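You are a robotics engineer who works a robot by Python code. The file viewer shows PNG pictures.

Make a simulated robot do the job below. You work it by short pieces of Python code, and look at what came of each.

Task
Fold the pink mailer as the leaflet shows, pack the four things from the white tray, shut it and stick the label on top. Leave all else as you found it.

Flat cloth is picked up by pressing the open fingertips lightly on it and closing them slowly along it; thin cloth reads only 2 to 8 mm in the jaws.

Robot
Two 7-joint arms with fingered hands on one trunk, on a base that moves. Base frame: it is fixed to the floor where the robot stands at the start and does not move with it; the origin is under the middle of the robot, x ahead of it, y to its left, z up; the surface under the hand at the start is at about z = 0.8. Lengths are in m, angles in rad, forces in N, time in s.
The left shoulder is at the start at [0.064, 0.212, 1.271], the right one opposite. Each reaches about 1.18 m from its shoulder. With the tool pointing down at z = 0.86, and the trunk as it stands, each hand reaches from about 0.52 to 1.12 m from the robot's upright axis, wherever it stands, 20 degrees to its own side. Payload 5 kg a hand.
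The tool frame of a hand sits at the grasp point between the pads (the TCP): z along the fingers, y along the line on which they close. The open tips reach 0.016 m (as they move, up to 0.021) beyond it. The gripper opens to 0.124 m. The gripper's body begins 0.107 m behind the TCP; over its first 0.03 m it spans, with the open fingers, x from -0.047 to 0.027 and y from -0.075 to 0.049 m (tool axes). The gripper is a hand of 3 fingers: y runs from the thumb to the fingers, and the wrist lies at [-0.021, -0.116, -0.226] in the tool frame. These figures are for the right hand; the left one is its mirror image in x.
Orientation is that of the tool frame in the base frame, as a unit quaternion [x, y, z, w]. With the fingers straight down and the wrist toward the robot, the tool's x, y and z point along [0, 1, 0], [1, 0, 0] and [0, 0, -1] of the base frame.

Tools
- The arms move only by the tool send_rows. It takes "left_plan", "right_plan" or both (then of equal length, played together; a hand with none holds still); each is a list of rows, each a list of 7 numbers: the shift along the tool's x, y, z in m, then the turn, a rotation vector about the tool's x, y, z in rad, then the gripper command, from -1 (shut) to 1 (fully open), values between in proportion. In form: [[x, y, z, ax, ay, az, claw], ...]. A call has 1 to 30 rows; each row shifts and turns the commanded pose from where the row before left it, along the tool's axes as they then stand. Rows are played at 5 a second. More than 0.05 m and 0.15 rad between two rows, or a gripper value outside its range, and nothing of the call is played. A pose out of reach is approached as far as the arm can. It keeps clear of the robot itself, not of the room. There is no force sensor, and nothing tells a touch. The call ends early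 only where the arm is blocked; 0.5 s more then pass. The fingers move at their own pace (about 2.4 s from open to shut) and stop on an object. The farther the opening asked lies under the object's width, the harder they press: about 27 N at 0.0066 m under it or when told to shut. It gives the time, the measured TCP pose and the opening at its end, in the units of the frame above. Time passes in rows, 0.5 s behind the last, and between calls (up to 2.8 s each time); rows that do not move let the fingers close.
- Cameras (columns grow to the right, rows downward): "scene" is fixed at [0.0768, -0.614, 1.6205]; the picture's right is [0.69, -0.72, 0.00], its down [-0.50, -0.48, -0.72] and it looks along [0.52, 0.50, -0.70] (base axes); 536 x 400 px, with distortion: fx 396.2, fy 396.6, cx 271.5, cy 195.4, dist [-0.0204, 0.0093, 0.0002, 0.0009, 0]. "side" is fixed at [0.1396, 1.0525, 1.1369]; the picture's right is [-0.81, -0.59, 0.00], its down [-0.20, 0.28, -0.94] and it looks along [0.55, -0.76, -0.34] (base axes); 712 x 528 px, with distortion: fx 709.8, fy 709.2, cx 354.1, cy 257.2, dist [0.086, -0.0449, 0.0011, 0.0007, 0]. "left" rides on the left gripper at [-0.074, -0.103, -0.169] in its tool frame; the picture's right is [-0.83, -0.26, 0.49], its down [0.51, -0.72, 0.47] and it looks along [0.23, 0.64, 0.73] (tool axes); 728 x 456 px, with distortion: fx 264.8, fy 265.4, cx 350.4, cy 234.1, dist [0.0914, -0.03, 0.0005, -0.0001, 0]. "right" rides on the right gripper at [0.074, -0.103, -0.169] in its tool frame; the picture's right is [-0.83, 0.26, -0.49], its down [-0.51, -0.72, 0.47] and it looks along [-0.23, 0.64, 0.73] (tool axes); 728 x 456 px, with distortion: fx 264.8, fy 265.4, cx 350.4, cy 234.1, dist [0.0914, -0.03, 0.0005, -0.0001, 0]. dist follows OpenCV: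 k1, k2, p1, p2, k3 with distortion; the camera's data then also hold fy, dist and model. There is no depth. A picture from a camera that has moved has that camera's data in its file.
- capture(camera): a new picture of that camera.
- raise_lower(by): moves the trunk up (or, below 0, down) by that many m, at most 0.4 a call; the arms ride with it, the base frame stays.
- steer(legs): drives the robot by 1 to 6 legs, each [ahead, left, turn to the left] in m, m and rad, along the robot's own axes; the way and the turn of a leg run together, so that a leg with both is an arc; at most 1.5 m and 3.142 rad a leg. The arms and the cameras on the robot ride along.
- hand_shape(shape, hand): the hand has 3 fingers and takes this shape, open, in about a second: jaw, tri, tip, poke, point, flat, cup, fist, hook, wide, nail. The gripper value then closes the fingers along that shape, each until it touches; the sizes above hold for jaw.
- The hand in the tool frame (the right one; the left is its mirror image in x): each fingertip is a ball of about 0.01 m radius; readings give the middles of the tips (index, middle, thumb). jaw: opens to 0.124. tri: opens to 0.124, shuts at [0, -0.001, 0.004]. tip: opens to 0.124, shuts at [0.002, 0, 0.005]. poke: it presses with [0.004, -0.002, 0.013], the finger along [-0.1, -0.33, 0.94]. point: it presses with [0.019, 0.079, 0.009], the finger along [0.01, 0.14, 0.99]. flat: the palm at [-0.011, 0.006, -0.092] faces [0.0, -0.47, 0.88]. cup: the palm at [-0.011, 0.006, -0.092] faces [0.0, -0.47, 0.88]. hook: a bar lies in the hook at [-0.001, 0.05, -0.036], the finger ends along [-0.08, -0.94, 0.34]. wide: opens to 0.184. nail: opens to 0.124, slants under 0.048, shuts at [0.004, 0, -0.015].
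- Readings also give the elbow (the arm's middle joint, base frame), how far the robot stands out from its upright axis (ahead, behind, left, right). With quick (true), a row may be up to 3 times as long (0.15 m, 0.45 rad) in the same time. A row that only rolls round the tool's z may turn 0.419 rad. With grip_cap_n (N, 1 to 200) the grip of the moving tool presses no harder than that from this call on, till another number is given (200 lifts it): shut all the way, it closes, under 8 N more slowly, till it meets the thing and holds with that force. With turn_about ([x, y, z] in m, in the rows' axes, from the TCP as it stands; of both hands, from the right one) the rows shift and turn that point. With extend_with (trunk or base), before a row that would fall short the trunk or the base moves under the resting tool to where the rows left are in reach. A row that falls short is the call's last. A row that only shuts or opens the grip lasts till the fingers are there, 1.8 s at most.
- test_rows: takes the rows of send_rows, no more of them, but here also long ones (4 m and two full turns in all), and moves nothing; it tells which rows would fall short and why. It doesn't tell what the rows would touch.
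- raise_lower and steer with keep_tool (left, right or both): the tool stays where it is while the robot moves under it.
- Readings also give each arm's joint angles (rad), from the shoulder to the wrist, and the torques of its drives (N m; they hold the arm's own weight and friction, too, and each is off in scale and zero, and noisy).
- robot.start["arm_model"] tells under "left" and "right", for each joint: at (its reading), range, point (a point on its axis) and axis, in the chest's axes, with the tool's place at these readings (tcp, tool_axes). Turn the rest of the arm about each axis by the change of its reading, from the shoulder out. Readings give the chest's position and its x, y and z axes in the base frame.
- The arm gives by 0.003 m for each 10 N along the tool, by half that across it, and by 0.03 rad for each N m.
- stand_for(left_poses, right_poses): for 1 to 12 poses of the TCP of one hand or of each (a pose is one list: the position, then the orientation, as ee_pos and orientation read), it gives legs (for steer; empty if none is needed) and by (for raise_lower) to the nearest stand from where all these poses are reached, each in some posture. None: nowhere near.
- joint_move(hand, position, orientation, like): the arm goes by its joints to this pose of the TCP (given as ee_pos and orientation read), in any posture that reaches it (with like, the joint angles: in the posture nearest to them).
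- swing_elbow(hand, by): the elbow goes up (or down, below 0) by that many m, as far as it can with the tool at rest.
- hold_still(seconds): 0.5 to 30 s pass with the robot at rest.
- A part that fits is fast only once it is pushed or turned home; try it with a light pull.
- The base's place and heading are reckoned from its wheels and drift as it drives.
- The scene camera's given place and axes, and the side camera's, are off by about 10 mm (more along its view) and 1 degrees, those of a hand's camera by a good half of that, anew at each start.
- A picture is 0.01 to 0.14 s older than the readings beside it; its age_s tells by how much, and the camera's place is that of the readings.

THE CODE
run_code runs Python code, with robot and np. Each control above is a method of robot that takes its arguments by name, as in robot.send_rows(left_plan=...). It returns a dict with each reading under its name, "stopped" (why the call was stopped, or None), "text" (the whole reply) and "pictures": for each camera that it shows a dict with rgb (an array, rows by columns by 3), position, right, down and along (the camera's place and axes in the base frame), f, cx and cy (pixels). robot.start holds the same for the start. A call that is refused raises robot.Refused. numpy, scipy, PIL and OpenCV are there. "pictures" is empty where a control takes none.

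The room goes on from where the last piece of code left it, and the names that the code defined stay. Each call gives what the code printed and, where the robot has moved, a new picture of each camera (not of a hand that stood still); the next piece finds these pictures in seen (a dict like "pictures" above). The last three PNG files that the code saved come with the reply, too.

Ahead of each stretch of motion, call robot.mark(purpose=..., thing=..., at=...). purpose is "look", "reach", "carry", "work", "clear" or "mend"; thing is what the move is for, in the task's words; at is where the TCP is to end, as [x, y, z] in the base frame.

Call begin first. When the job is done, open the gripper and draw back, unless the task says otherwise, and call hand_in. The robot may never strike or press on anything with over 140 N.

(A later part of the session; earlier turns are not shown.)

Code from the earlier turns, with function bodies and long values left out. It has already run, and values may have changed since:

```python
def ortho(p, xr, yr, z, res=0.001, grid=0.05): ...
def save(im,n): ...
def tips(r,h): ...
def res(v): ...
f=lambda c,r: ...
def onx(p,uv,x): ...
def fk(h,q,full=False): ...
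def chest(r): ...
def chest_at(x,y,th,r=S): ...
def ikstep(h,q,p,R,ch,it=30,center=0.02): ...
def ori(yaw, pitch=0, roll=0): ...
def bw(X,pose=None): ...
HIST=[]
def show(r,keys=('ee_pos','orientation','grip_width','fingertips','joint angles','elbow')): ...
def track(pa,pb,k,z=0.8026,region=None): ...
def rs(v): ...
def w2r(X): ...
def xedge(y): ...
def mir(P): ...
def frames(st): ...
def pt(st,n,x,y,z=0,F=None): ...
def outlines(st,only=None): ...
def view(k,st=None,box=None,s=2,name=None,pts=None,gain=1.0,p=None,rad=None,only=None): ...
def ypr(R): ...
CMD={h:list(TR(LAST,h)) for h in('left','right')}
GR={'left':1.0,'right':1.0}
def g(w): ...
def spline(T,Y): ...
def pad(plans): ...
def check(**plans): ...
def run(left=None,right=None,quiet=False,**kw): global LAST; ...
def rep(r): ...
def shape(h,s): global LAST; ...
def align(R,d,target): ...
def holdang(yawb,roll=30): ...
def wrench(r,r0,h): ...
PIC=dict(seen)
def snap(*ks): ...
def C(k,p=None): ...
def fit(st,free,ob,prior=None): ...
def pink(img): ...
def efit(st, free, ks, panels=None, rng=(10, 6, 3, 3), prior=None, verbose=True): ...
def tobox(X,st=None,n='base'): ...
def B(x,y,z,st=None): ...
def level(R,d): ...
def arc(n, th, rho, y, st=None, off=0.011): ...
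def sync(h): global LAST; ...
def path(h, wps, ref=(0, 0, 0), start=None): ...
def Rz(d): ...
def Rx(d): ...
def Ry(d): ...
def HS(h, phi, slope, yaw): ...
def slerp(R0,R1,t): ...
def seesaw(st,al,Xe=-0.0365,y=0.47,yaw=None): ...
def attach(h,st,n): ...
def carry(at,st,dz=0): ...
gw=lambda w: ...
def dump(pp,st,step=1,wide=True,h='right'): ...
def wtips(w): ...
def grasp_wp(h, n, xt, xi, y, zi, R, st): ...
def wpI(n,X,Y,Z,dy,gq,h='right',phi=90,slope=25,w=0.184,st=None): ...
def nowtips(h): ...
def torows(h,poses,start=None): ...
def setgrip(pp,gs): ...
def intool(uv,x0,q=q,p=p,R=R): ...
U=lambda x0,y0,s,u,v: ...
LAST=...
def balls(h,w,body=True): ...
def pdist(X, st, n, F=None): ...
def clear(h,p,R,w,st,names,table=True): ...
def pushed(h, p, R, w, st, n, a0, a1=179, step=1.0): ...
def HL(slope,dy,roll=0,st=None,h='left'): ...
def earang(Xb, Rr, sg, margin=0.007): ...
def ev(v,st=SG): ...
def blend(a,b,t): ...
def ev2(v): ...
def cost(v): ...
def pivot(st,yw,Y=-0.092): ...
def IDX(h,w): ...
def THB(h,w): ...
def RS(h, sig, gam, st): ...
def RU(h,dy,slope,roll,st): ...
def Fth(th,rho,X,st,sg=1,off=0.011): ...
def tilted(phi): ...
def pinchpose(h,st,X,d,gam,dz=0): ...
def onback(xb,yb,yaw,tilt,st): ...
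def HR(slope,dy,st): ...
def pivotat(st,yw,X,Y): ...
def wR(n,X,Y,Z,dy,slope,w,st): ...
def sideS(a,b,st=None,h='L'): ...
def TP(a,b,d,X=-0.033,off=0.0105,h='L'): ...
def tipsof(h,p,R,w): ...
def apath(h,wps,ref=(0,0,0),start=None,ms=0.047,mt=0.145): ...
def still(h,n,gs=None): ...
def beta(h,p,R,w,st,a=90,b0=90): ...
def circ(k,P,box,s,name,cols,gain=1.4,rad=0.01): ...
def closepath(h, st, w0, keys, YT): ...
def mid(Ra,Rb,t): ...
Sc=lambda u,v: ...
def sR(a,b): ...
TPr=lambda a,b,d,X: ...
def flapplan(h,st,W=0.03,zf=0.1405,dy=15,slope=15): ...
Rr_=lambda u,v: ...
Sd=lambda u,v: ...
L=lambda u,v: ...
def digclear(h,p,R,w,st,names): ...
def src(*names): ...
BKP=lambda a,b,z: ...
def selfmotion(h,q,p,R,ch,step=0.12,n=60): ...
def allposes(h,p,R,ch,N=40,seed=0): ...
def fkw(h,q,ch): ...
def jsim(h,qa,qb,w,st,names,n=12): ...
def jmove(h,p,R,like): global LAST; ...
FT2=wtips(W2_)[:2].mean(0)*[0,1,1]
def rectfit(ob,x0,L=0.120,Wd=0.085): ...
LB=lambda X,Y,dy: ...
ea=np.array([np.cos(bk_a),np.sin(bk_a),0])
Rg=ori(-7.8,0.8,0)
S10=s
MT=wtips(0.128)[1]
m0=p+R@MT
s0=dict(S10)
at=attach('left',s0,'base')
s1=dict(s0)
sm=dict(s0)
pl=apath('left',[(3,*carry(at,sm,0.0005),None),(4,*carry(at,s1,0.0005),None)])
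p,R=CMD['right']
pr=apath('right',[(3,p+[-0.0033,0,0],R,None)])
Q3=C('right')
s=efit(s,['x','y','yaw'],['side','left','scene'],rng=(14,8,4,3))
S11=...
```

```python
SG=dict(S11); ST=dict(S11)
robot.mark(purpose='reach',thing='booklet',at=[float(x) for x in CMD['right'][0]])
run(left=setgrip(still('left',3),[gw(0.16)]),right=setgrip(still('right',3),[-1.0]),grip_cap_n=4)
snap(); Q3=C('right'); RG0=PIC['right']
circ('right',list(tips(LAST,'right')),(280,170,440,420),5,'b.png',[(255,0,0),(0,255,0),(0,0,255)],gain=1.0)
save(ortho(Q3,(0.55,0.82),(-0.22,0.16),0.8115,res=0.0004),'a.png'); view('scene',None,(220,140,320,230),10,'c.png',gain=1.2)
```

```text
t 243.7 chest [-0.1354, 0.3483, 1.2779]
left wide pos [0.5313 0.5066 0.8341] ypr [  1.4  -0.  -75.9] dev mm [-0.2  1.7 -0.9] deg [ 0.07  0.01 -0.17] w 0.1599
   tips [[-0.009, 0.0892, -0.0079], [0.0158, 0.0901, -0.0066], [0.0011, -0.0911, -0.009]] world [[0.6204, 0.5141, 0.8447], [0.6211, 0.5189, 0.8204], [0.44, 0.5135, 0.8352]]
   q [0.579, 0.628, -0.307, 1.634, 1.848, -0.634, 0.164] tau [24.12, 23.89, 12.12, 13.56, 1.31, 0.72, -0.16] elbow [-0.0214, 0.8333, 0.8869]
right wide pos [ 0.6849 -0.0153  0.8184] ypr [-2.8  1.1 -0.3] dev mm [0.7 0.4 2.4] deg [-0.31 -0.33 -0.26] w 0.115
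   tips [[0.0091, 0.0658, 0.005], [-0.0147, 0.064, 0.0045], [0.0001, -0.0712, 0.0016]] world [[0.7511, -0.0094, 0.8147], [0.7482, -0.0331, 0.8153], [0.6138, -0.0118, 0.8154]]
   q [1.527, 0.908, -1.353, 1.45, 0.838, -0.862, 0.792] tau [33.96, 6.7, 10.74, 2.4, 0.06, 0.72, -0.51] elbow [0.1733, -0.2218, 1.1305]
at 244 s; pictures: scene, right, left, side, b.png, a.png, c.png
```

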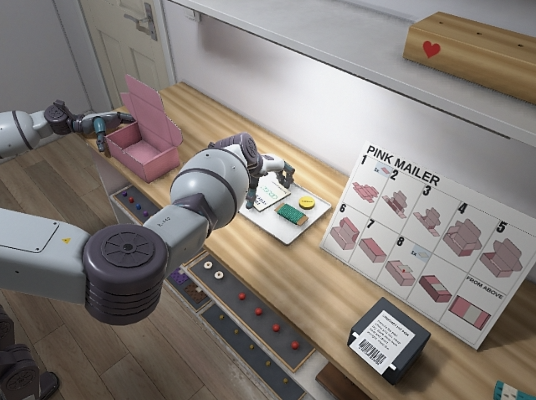

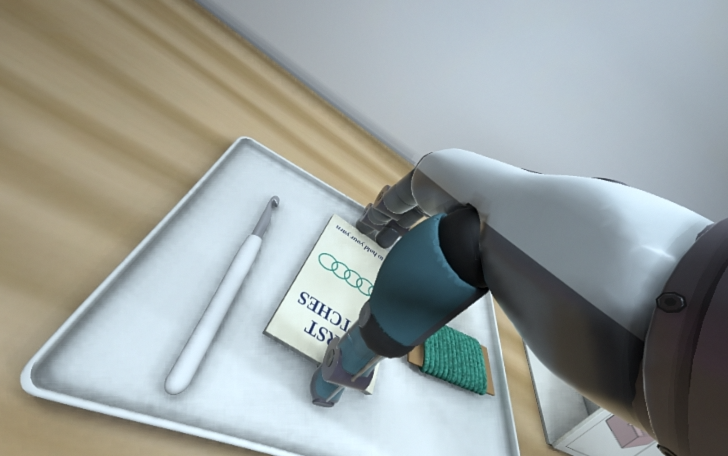

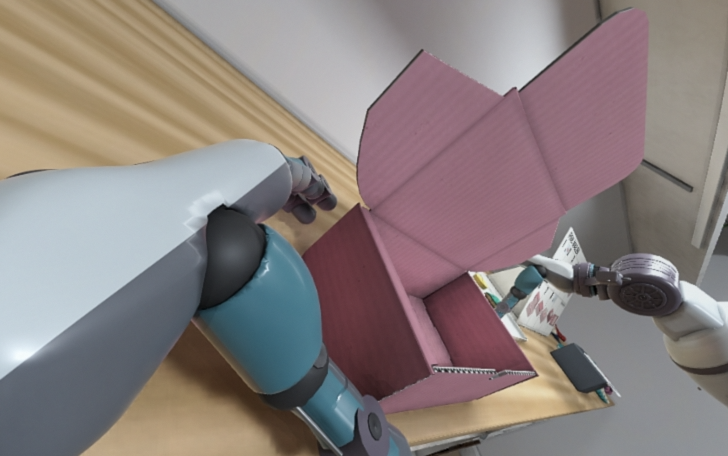

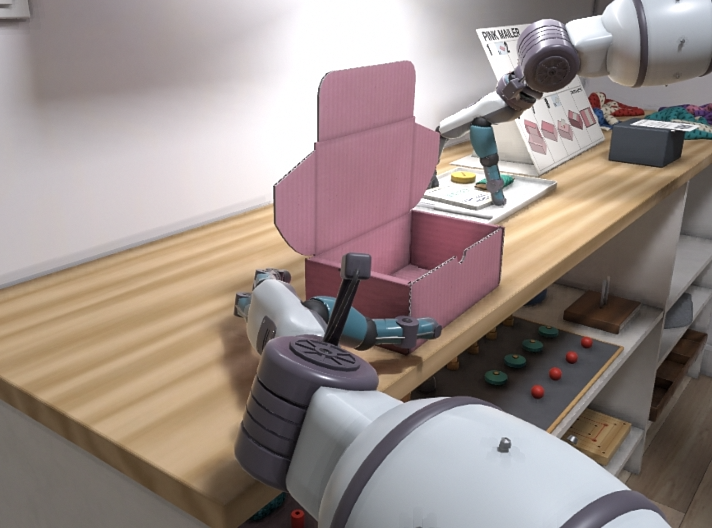

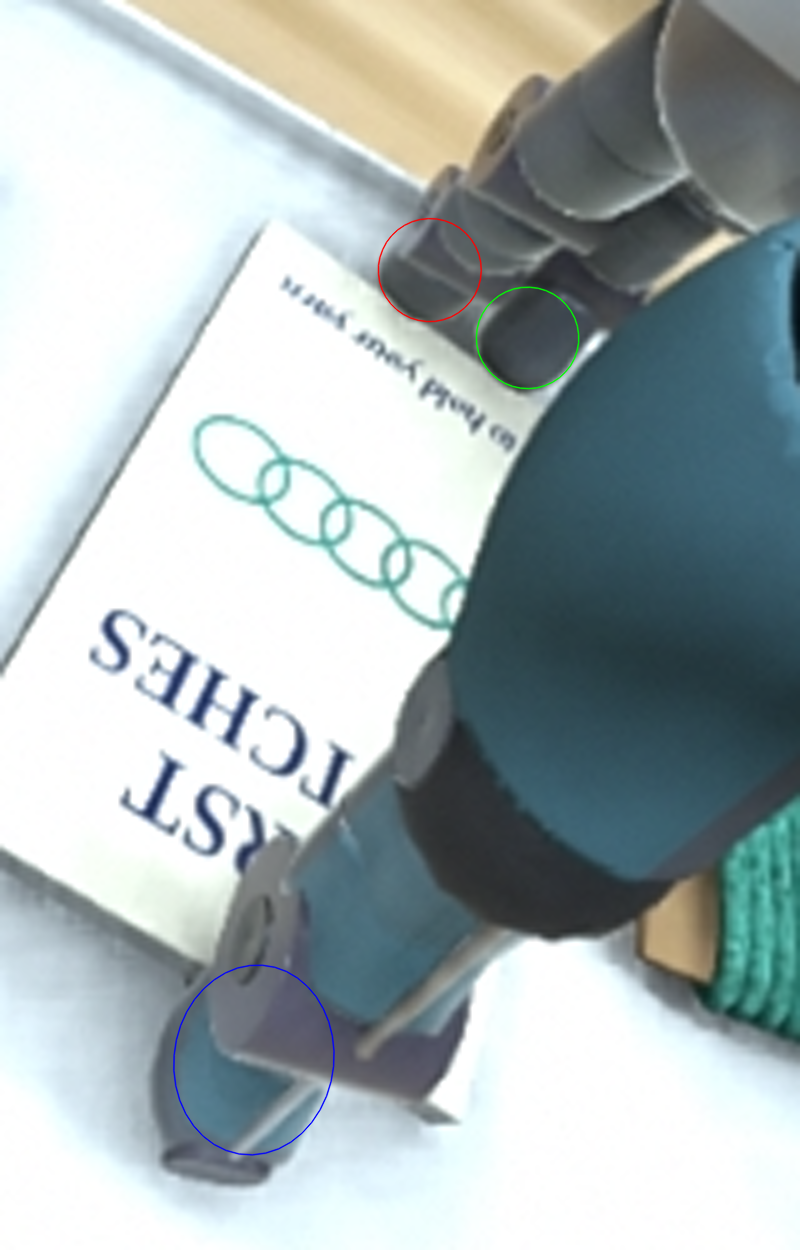

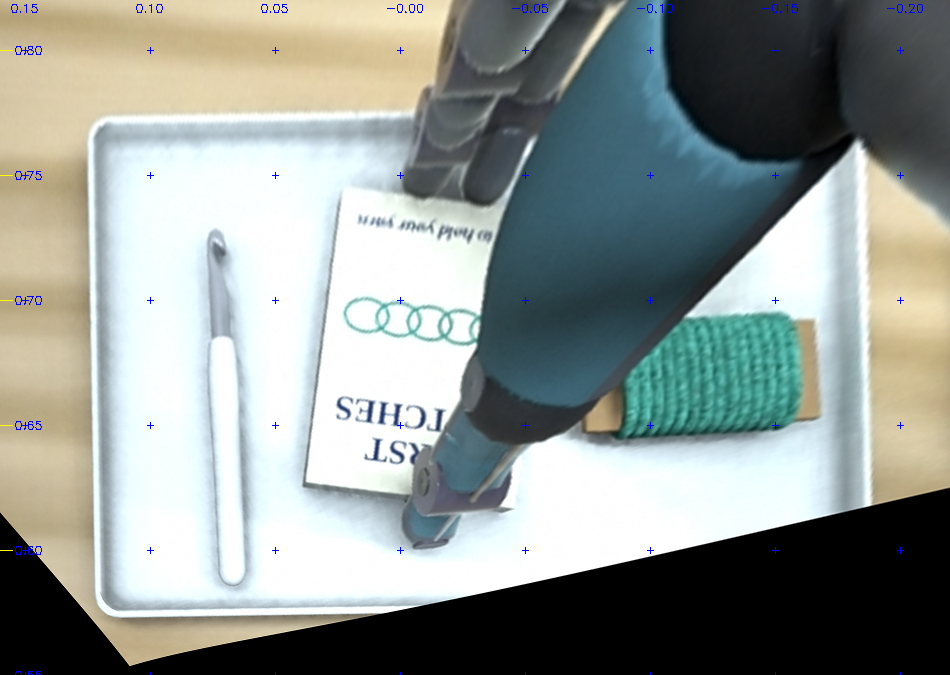

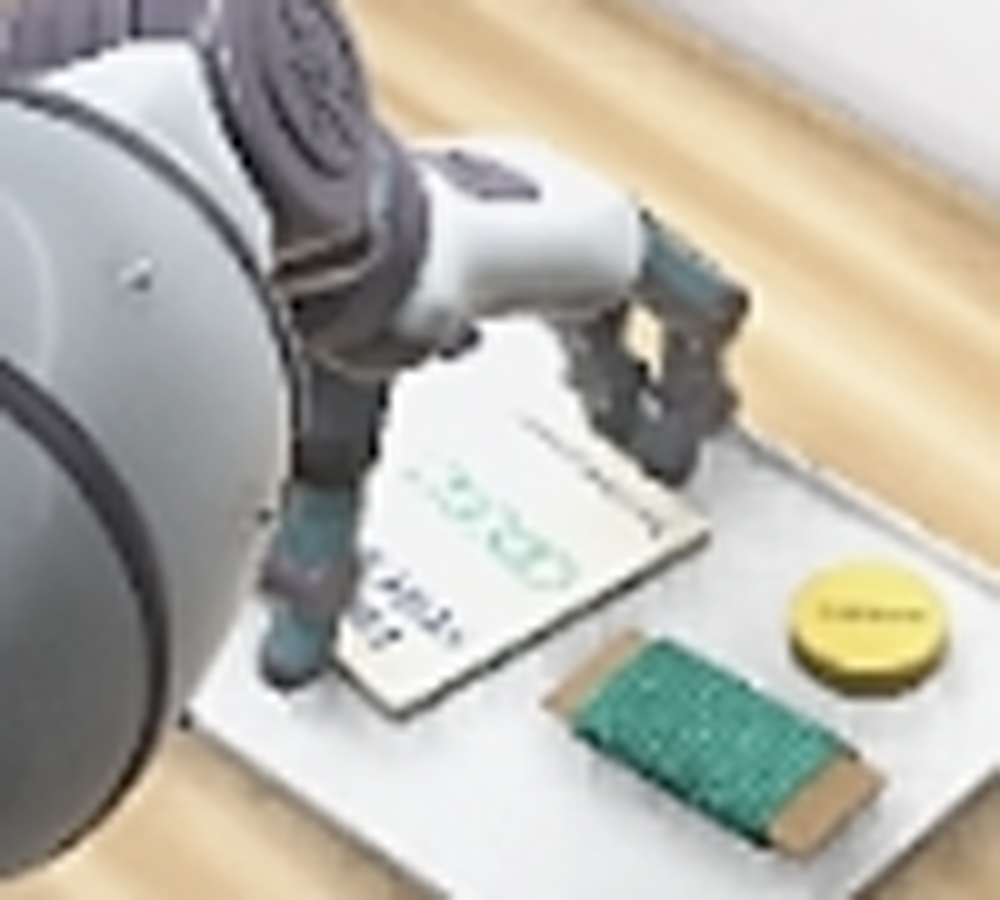

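```python
FTg=np.array([0,0.065,0.0047]); p,R=CMD['right']; f0=p+R@FTg; print(f0)
zf=f0[2]+0.001
F_=lambda dx,dy=0,dz=0:np.array([f0[0]+dx,f0[1]+dy,zf+dz])
pr=apath('right',[(2,F_(-0.012),ori(0,-4.8,0),None),(3,F_(-0.056),ori(4,-5,0),None),(2,F_(-0.057),ori(4,1.0,0),None)],ref=FTg)
for p,R,_ in pr: print(np.round(p+R@np.array([0,-0.0712,0.0016]),4))
robot.mark(purpose='carry',thing='booklet',at=[float(x) for x in B(0,0,0.02,SG)])
run(right=pr)
snap(); Q3=C('right'); RG1=PIC['right']
circ('right',list(tips(LAST,'right')),(240,170,440,420),5,'b.png',[(255,0,0),(0,255,0),(0,0,255)],gain=1.0)
view('side',None,(420,130,600,250),6,'a.png'); view('scene',None,(200,140,320,240),10,'c.png',gain=1.2)
```

```text
[ 0.74916453 -0.01857622  0.81224749]
[ 0.6086 -0.0152  0.8214]
[ 0.6017 -0.0186  0.8277]
[ 0.5869 -0.0224  0.828 ]
[ 0.5679 -0.0263  0.8282]
[ 0.5581 -0.028   0.8282]
[ 0.5568 -0.0281  0.8216]
[ 0.5563 -0.0281  0.814 ]
t 245.7 chest [-0.1351, 0.3476, 1.2801]
left wide pos [0.5313 0.5061 0.8345] ypr [  1.4  -0.  -75.9] dev mm [-0.2  1.2 -0.5] deg [ 0.07  0.01 -0.17] w 0.1599
   tips [[-0.009, 0.0892, -0.0079], [0.0158, 0.0901, -0.0066], [0.0011, -0.0911, -0.009]] world [[0.6204, 0.5136, 0.8451], [0.6211, 0.5184, 0.8208], [0.44, 0.513, 0.8356]]
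   q [0.579, 0.628, -0.307, 1.634, 1.848, -0.634, 0.162] tau [24.84, 23.69, 11.41, 14.37, 1.3, 0.74, -0.18] elbow [-0.0193, 0.8334, 0.8866]
right wide pos [ 0.6297 -0.0209  0.8257] ypr [ 3.9 -0.8  0.2] dev mm [2.4 2.2 8.9] deg [ 0.06  1.81 -0.11] w 0.108
   tips [[0.0085, 0.0597, 0.0059], [-0.0147, 0.056, 0.0054], [-0.0012, -0.0635, 0.0036]] world [[0.6886, -0.0084, 0.819], [0.6865, -0.0318, 0.8195], [0.5664, -0.0264, 0.823]]
   q [1.513, 1.014, -1.36, 1.587, 0.929, -0.84, 0.681] tau [21.19, 9.3, 5.31, 2.55, -0.12, 0.16, -0.82] elbow [0.1351, -0.2528, 1.1449]
at 246 s; pictures: scene, right, side, b.png, a.png, c.png
```

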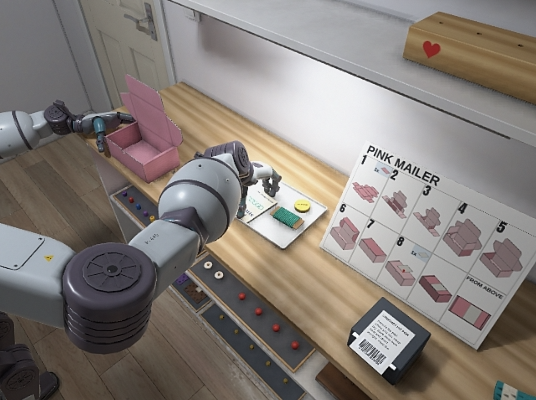

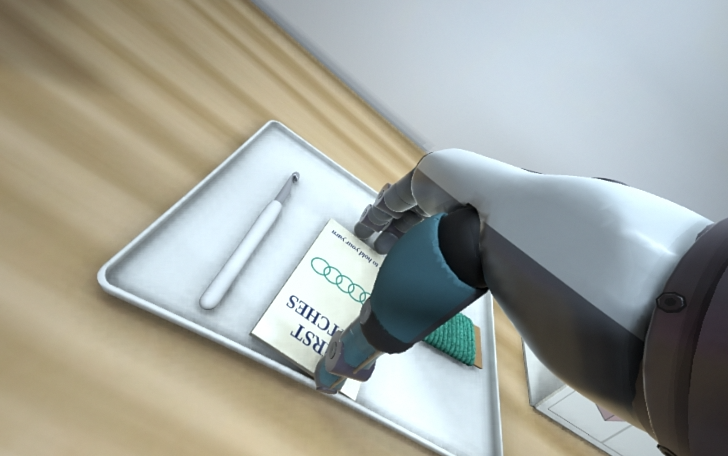

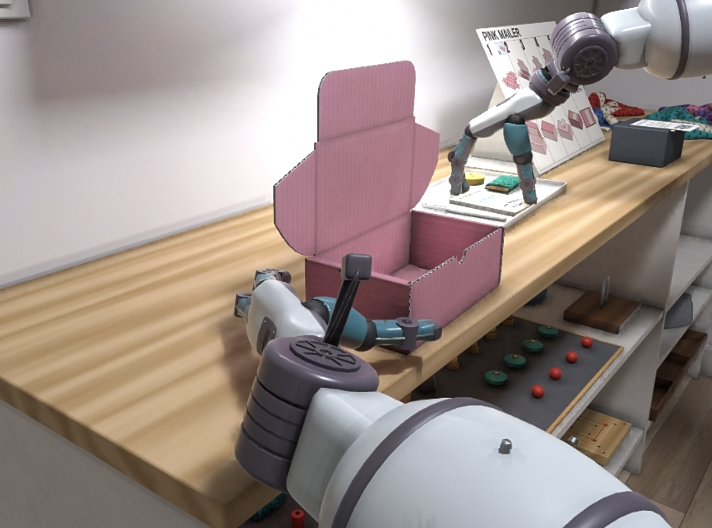

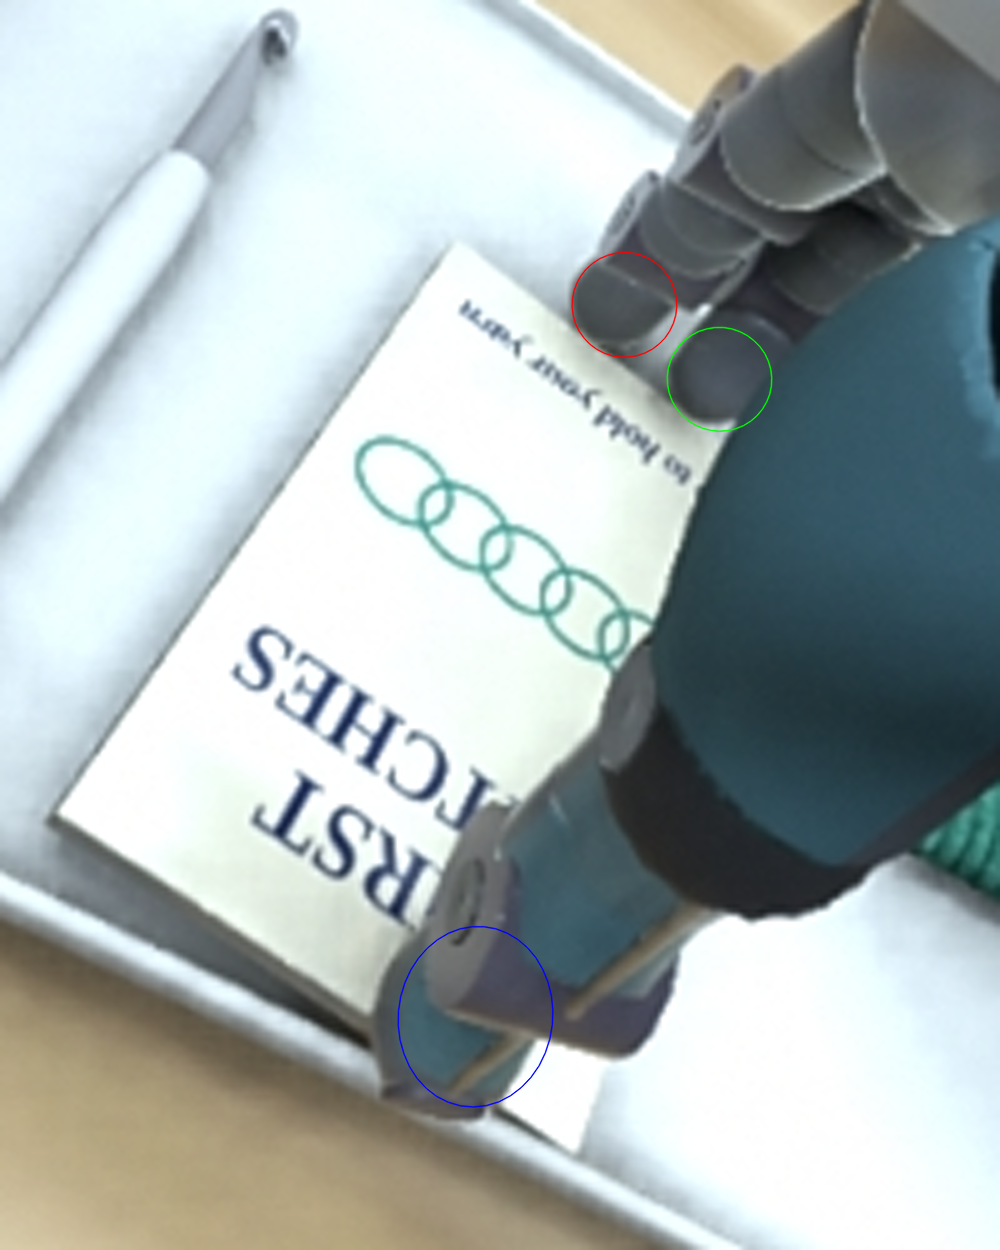

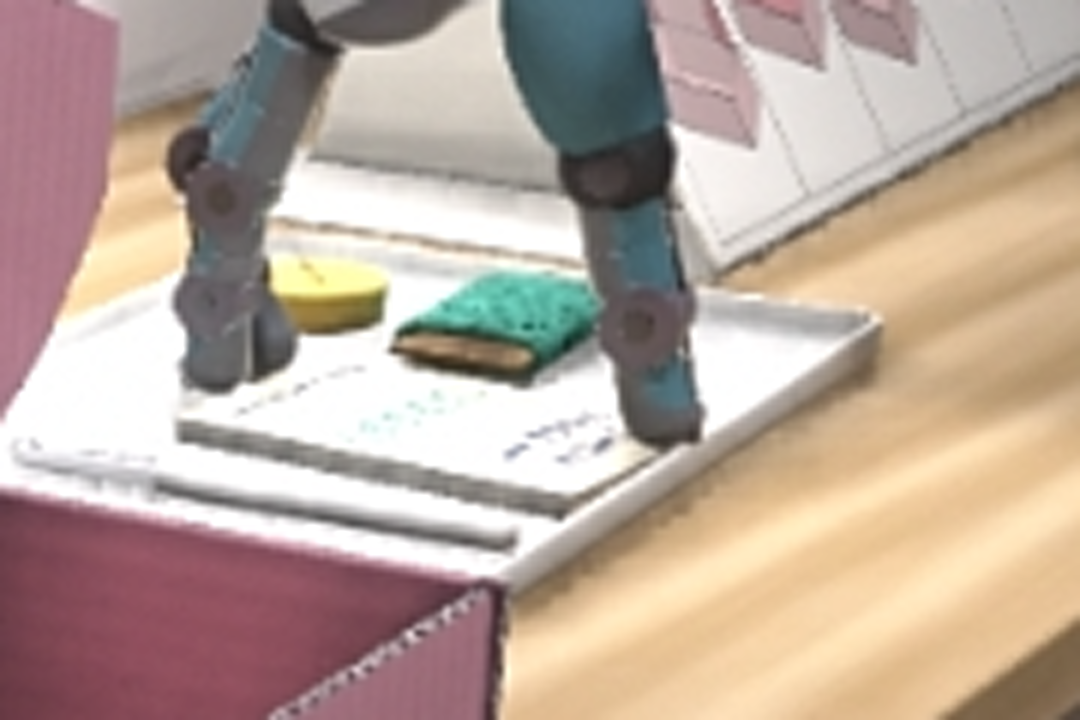

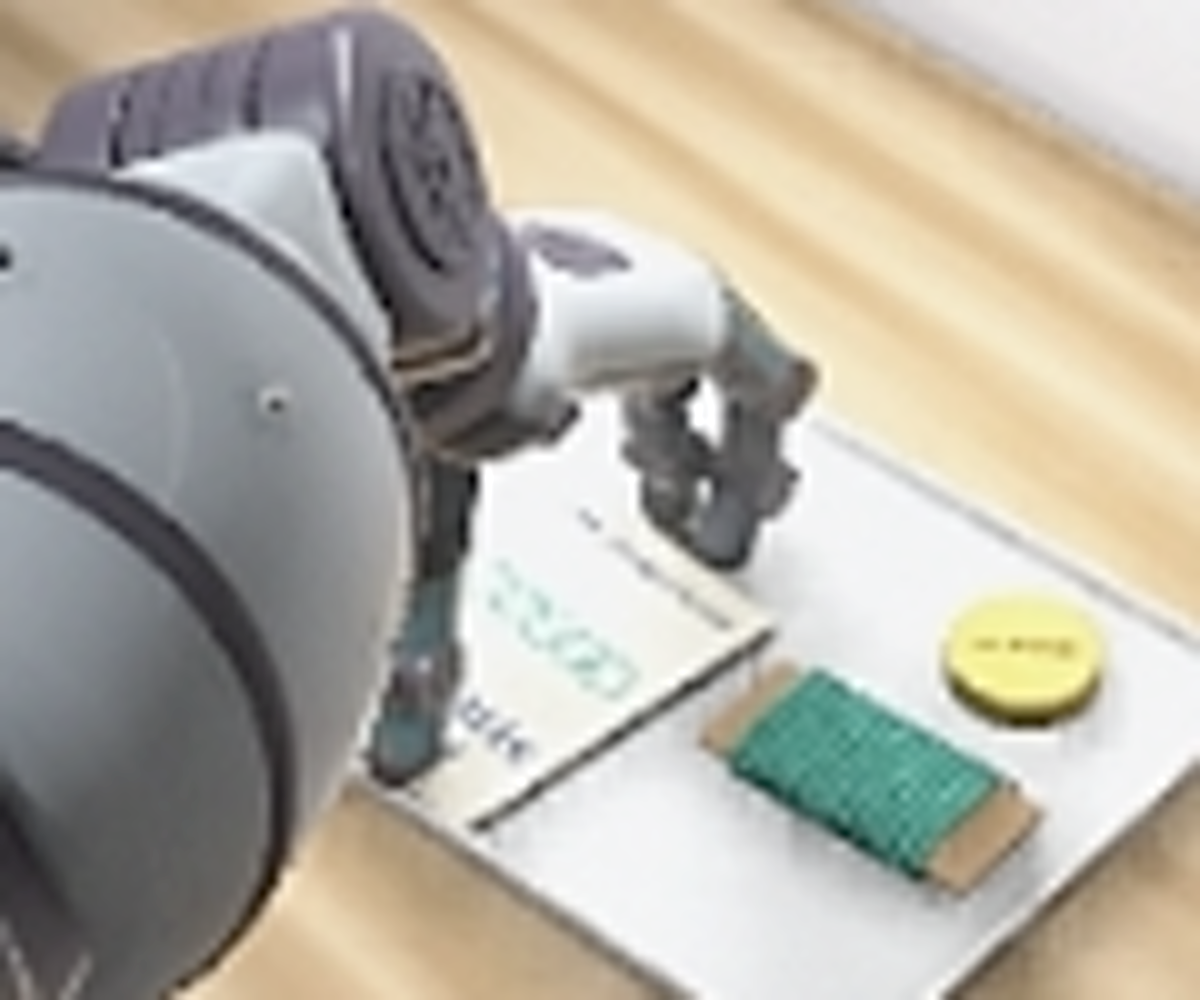

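```python
save(ortho(C('right'),(0.53,0.80),(-0.22,0.16),0.8115,res=0.0004),'a.png')
save(ortho(C('scene'),(0.53,0.80),(-0.22,0.16),0.8115,res=0.0004),'b.png')
```

```text
at 246 s; pictures: a.png, b.png
```

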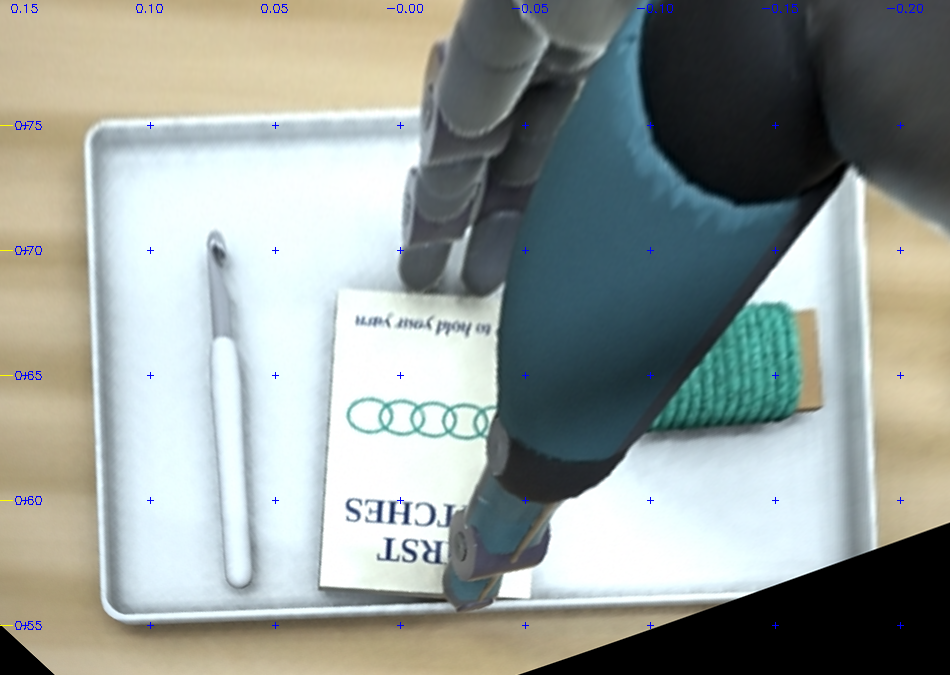

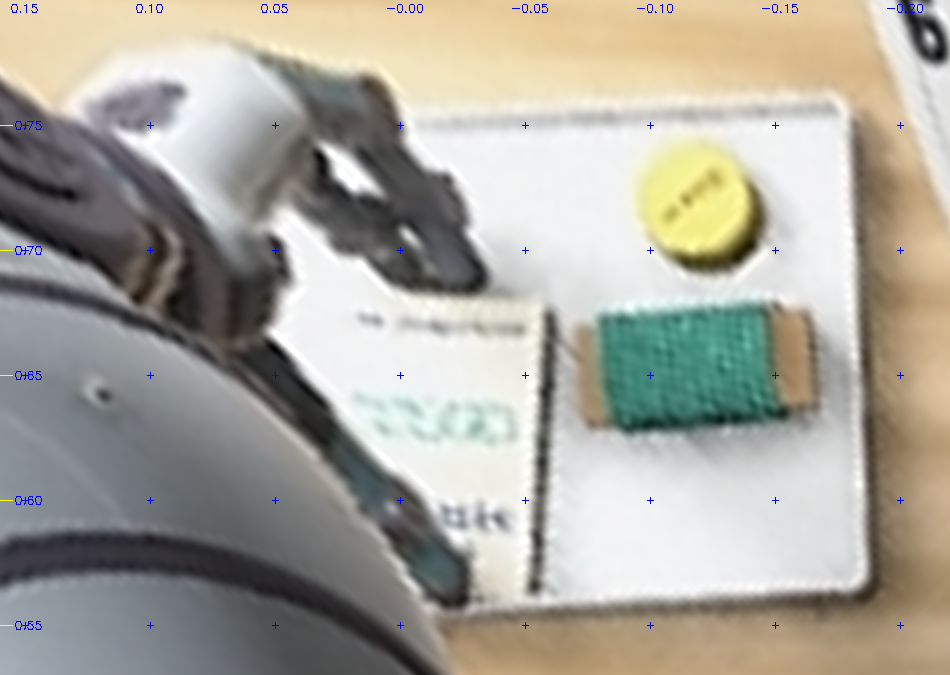

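```python
p,R=CMD['right']
pr=apath('right',[(2,p+[0,0,0.024],ori(8,0,0),gw(0.125)),(5,(0.618,-0.015,0.848),ori(48,0.5,0),gw(0.115)),(5,(0.612,-0.0143,0.838),ori(87,0.5,0),gw(0.097))],start=(p,R,gw(0.125)))
pr=setgrip(pr,[gw(0.125)]*7+[gw(0.097)])
check(right=pr)
robot.mark(purpose='mend',thing='booklet',at=[0.612,-0.0143,0.819])
run(right=pr)
snap(); save(ortho(C('right'),(0.53,0.80),(-0.22,0.16),0.8115,res=0.0004),'a.png')
circ('right',list(tips(LAST,'right')),(240,170,480,440),4,'b.png',[(255,0,0),(0,255,0),(0,0,255)],gain=1.0)
```

```text
right rows 14 max step 0.013 turn 0.138 ik err 0.0000 margin 0.68 elbow [ 0.19 -0.2   1.12] q [ 1.49  0.83 -1.13  1.11  1.9  -1.33 -1.41]
every row is in reach
right fingertips at the last pose, as now bent (base frame): [[0.606, 0.046, 0.832], [0.63, 0.041, 0.833], [0.609, -0.078, 0.833]]
t 249.0 chest [-0.1339, 0.348, 1.2795]
left wide pos [0.5309 0.5056 0.8341] ypr [  1.2   0.2 -75.9] dev mm [-0.6  0.7 -0.9] deg [ 0.14 -0.05 -0.12] w 0.1599
   tips [[-0.009, 0.0892, -0.0079], [0.0158, 0.0901, -0.0066], [0.0011, -0.0911, -0.009]] world [[0.6199, 0.5132, 0.8448], [0.6207, 0.518, 0.8205], [0.4396, 0.5124, 0.8351]]
   q [0.579, 0.628, -0.307, 1.634, 1.848, -0.634, 0.162] tau [23.61, 22.97, 12.23, 13.83, 1.29, 0.78, -0.21] elbow [-0.0177, 0.8303, 0.8877]
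right wide pos [ 0.6115 -0.0136  0.8371] ypr [86.9  0.6  0.1] dev mm [-0.5  0.7 -0.9] deg [ 0.08  0.13 -0.09] w 0.0974
   tips [[0.0074, 0.0578, 0.0047], [-0.0149, 0.0584, 0.0053], [0.0, -0.0586, 0.0041]] world [[0.6072, 0.0446, 0.833], [0.6295, 0.044, 0.8323], [0.6083, -0.0721, 0.8324]]
   q [1.548, 0.846, -1.246, 1.119, 1.972, -1.281, -1.424] tau [39.87, 7.74, 13.01, 4.33, 1.59, 0.51, -0.49] elbow [0.1928, -0.2029, 1.1338]
at 249 s; pictures: scene, right, side, a.png, b.png
```

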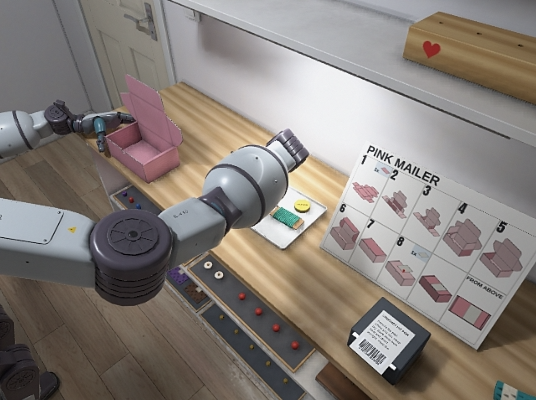

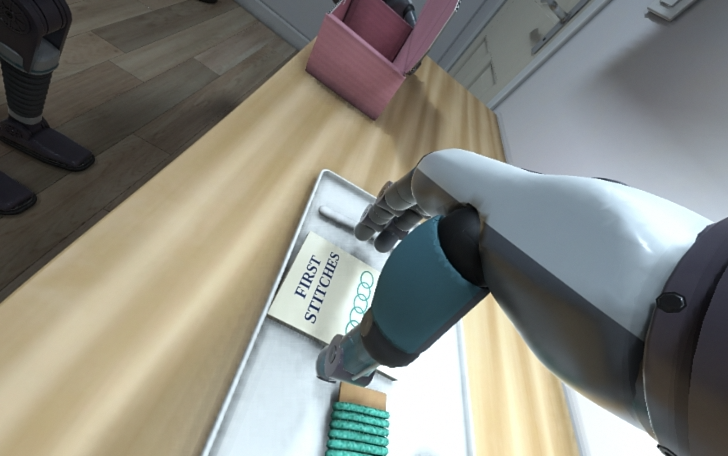

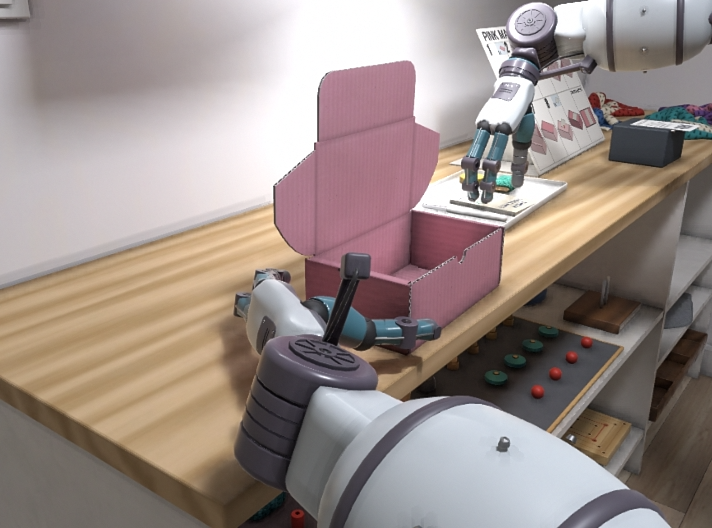

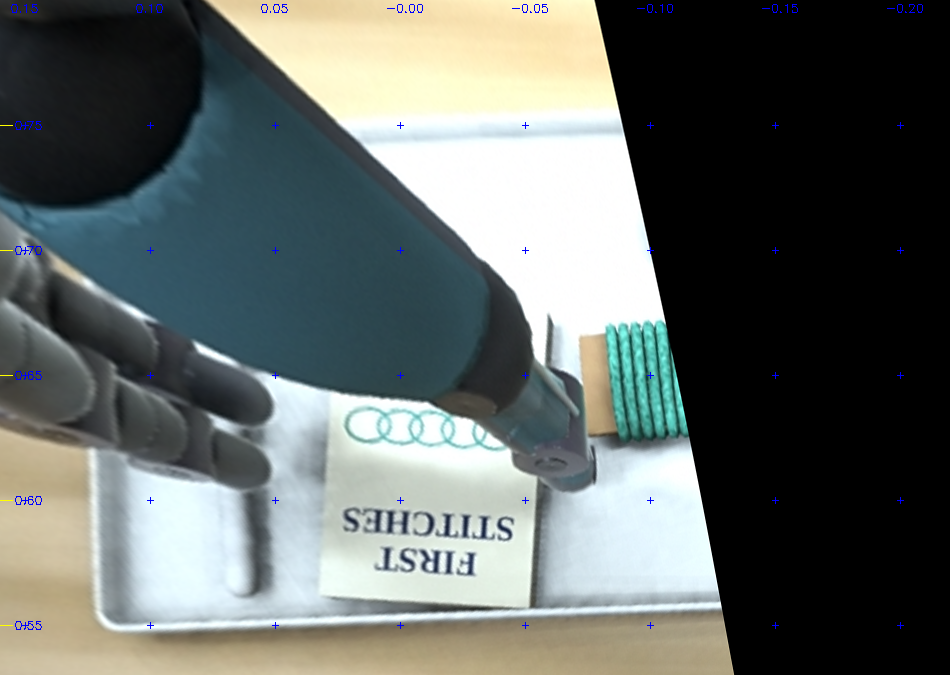

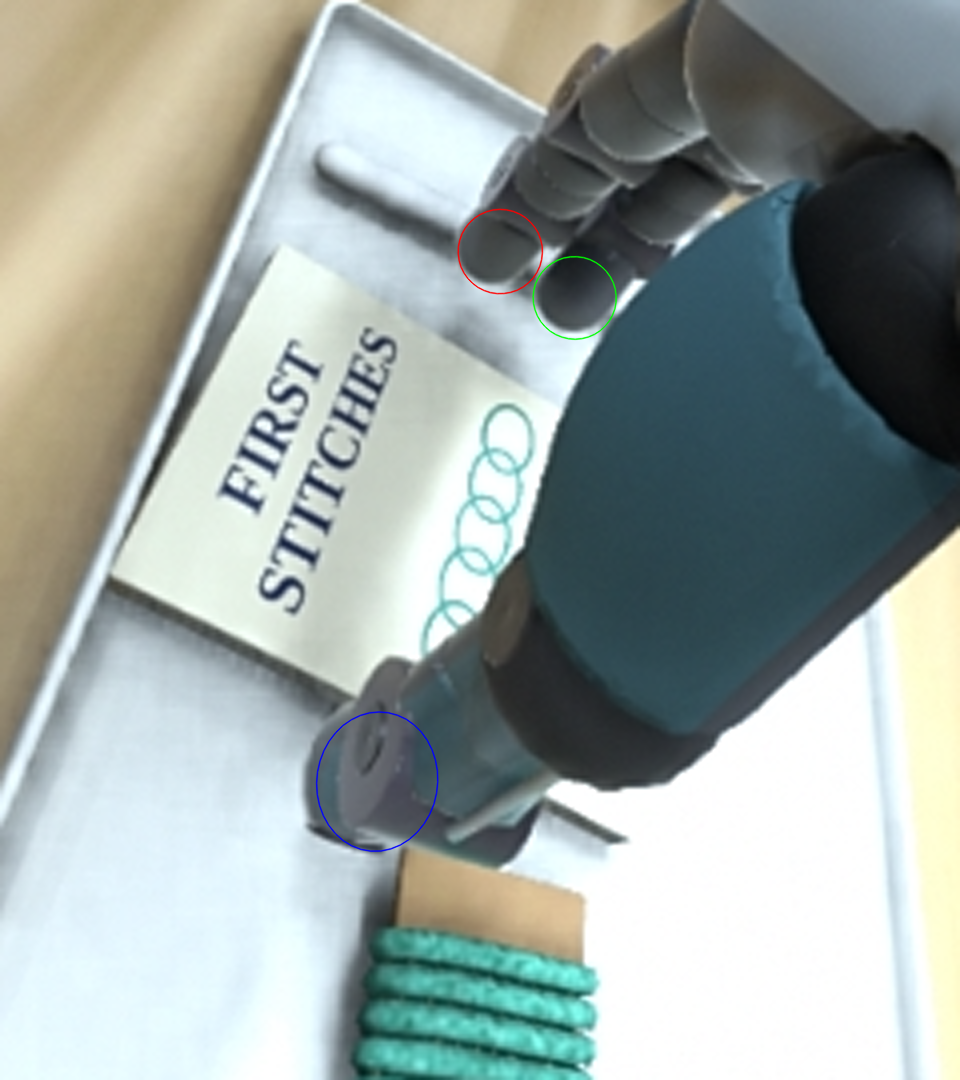

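```python
def runq(left=None,right=None,quiet=False,**kw):
    global LAST
    plans,n=pad({h:v for h,v in(('left',left),('right',right)) if v})
    r=robot.send_rows(**{h+'_plan':torows(h,v) for h,v in plans.items()},quick=True,**kw)
    LAST=r; HIST.append(r)
    for h,v in plans.items(): CMD[h]=[v[-1][0],v[-1][1]]; GR[h]=v[-1][2]
    if r['stopped'] or 'short' in r['text']: print('STOPPED',r['text']); raise RuntimeError('stopped')
    if not quiet: rep(r)
    return r
Rs_=ori(86.8,0.5,0); pg=np.array([0.612,-0.0135,0.8195])
pr=apath('right',[(3,pg,Rs_,None)])
robot.mark(purpose='reach',thing='booklet',at=[float(x) for x in pg])
run(right=pr+[(pg,Rs_,-1.0)]*2,grip_cap_n=8)
snap('right'); RG0=PIC['right']
circ('right',list(tips(LAST,'right')),(240,170,480,440),4,'b.png',[(255,0,0),(0,255,0),(0,0,255)],gain=1.0)
snap('side'); view('side',None,(420,130,600,250),6,'a.png')
```

```text
t 250.9 chest [-0.1344, 0.3477, 1.2784]
left wide pos [0.5306 0.5056 0.8341] ypr [  1.4  -0.  -75.9] dev mm [-0.9  0.7 -0.9] deg [ 0.07  0.01 -0.17] w 0.1599
   tips [[-0.009, 0.0892, -0.0079], [0.0158, 0.0901, -0.0066], [0.0011, -0.0911, -0.009]] world [[0.6197, 0.5131, 0.8447], [0.6204, 0.5179, 0.8204], [0.4393, 0.5125, 0.8352]]
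   q [0.581, 0.63, -0.307, 1.635, 1.848, -0.632, 0.166] tau [24.27, 22.69, 11.65, 13.69, 1.25, 0.86, -0.23] elbow [-0.0184, 0.831, 0.8841]
right wide pos [ 0.6108 -0.0149  0.8198] ypr [86.8  0.5  0. ] dev mm [-1.2 -1.4  0.3] deg [-0.04  0.02 -0.01] w 0.0812
   tips [[0.0076, 0.048, 0.0046], [-0.0151, 0.0496, 0.0045], [-0.0007, -0.0536, 0.0035]] world [[0.6059, 0.0335, 0.8156], [0.6287, 0.0338, 0.8157], [0.6085, -0.0684, 0.8159]]
   q [1.545, 0.841, -1.272, 1.105, 1.984, -1.257, -1.445] tau [39.12, 6.46, 10.06, 4.1, 1.26, 0.34, -0.6] elbow [0.1972, -0.197, 1.1296]
at 251 s; pictures: scene, right, side, b.png, a.png
```

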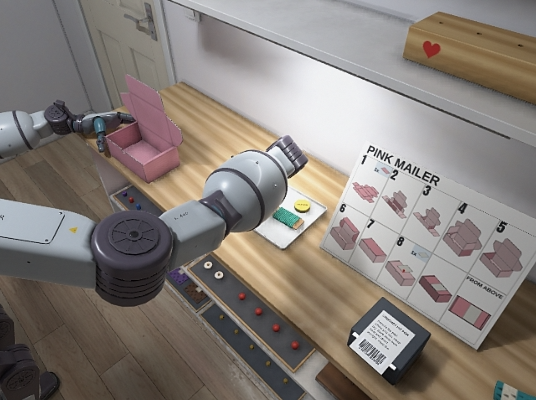

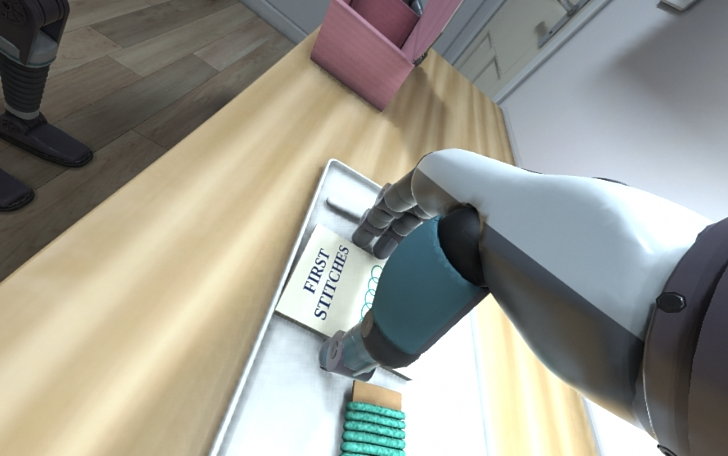

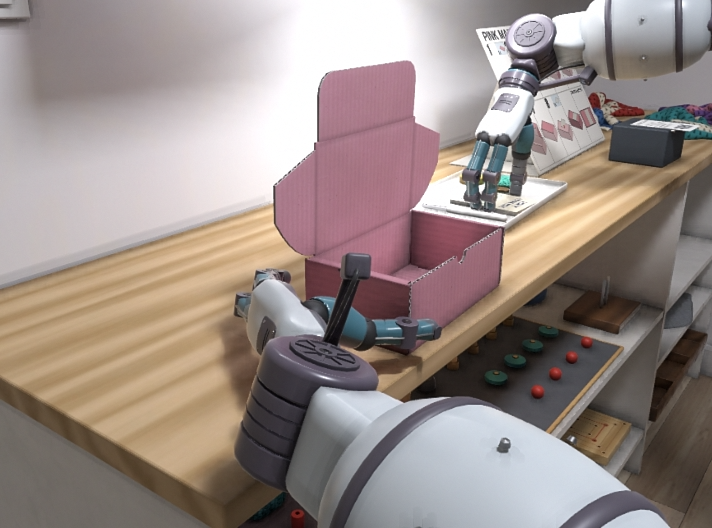

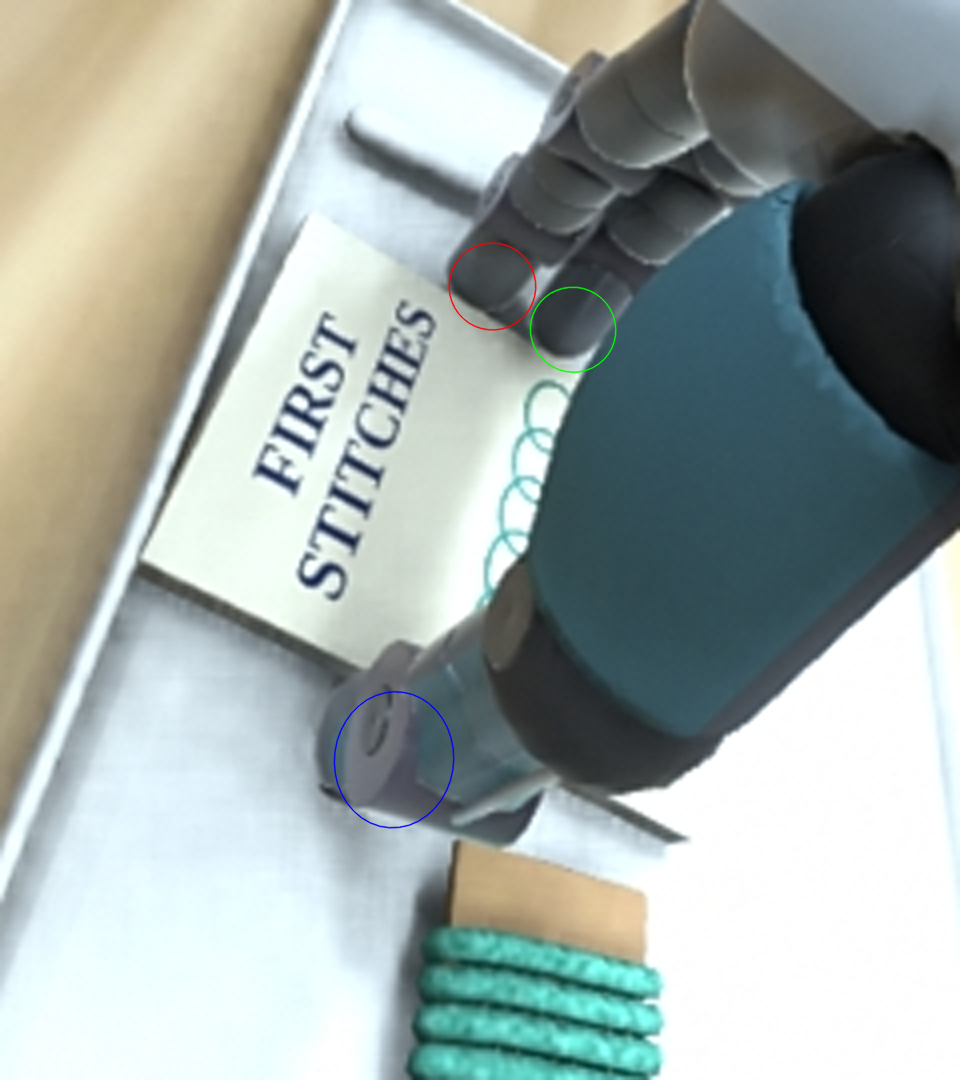

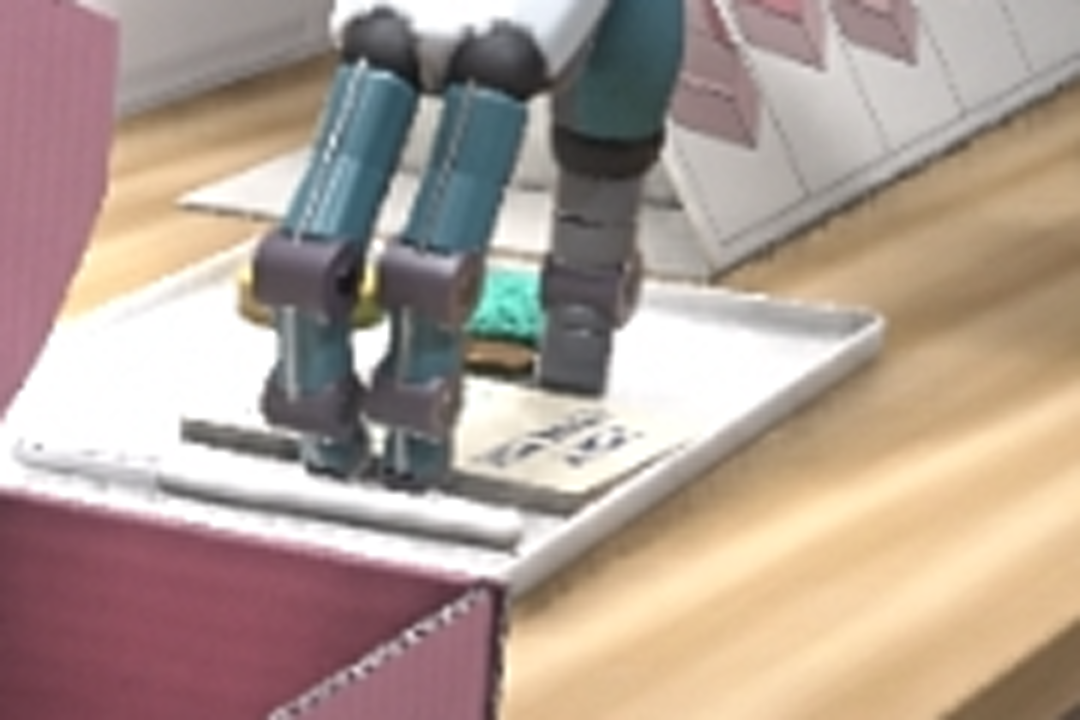

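```python
p,R=CMD['right']; pd=p+[0,0,-0.0035]
pe=np.array([0.628,0.099,0.8275]); Re=ori(2,0.5,0)
pr=[(pd,R,-1.0),(pd,R,-1.0)]+apath('right',[(2,pd+[0.003,0.003,0.022],ori(84,0.5,0),None),(3,(0.621,0.045,0.843),ori(46,0.5,0),None),(4,(0.628,0.097,0.838),ori(4,0.5,0),None),(2,pe,Re,None)],start=(pd,R,-1.0),mt=0.26)
print(len(pr)); 
robot.mark(purpose='carry',thing='booklet',at=[float(x) for x in pe])
runq(right=pr)
snap(); RG1=PIC['right']
circ('right',list(tips(LAST,'right')),(240,170,480,440),4,'b.png',[(255,0,0),(0,255,0),(0,0,255)],gain=1.0)
view('side',None,(400,130,580,250),6,'a.png'); save(ortho(C('right'),(0.53,0.80),(-0.12,0.26),0.821,res=0.0004),'c.png')
```

```text
14
t 254.2 chest [-0.1338, 0.3479, 1.28]
left wide pos [0.5308 0.5056 0.8342] ypr [  1.2   0.2 -75.9] dev mm [-0.7  0.7 -0.8] deg [ 0.14 -0.05 -0.12] w 0.1599
   tips [[-0.009, 0.0892, -0.0079], [0.0158, 0.0901, -0.0066], [0.0011, -0.0911, -0.009]] world [[0.6198, 0.5132, 0.8449], [0.6206, 0.518, 0.8206], [0.4395, 0.5124, 0.8352]]
   q [0.579, 0.628, -0.307, 1.632, 1.85, -0.634, 0.162] tau [24.28, 23.13, 12.1, 13.48, 1.23, 0.75, -0.13] elbow [-0.0184, 0.8311, 0.8873]
right wide pos [0.6278 0.0991 0.8264] ypr [2.1 0.6 0.2] dev mm [-0.2  0.1 -1.1] deg [ 0.24 -0.06  0.11] w 0.0063
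   tips [[0.0073, 0.0076, 0.0051], [-0.0147, 0.011, 0.0051], [0.0005, -0.0178, 0.0038]] world [[0.6352, 0.1067, 0.8214], [0.6394, 0.0848, 0.8214], [0.61, 0.099, 0.8224]]
   q [1.438, 0.869, -1.264, 1.681, 0.709, -1.019, 0.902] tau [36.38, 6.57, 13.32, 5.37, -0.43, 1.37, -0.49] elbow [0.1738, -0.2094, 1.1041]
at 254 s; pictures: scene, right, side, b.png, a.png, c.png
```

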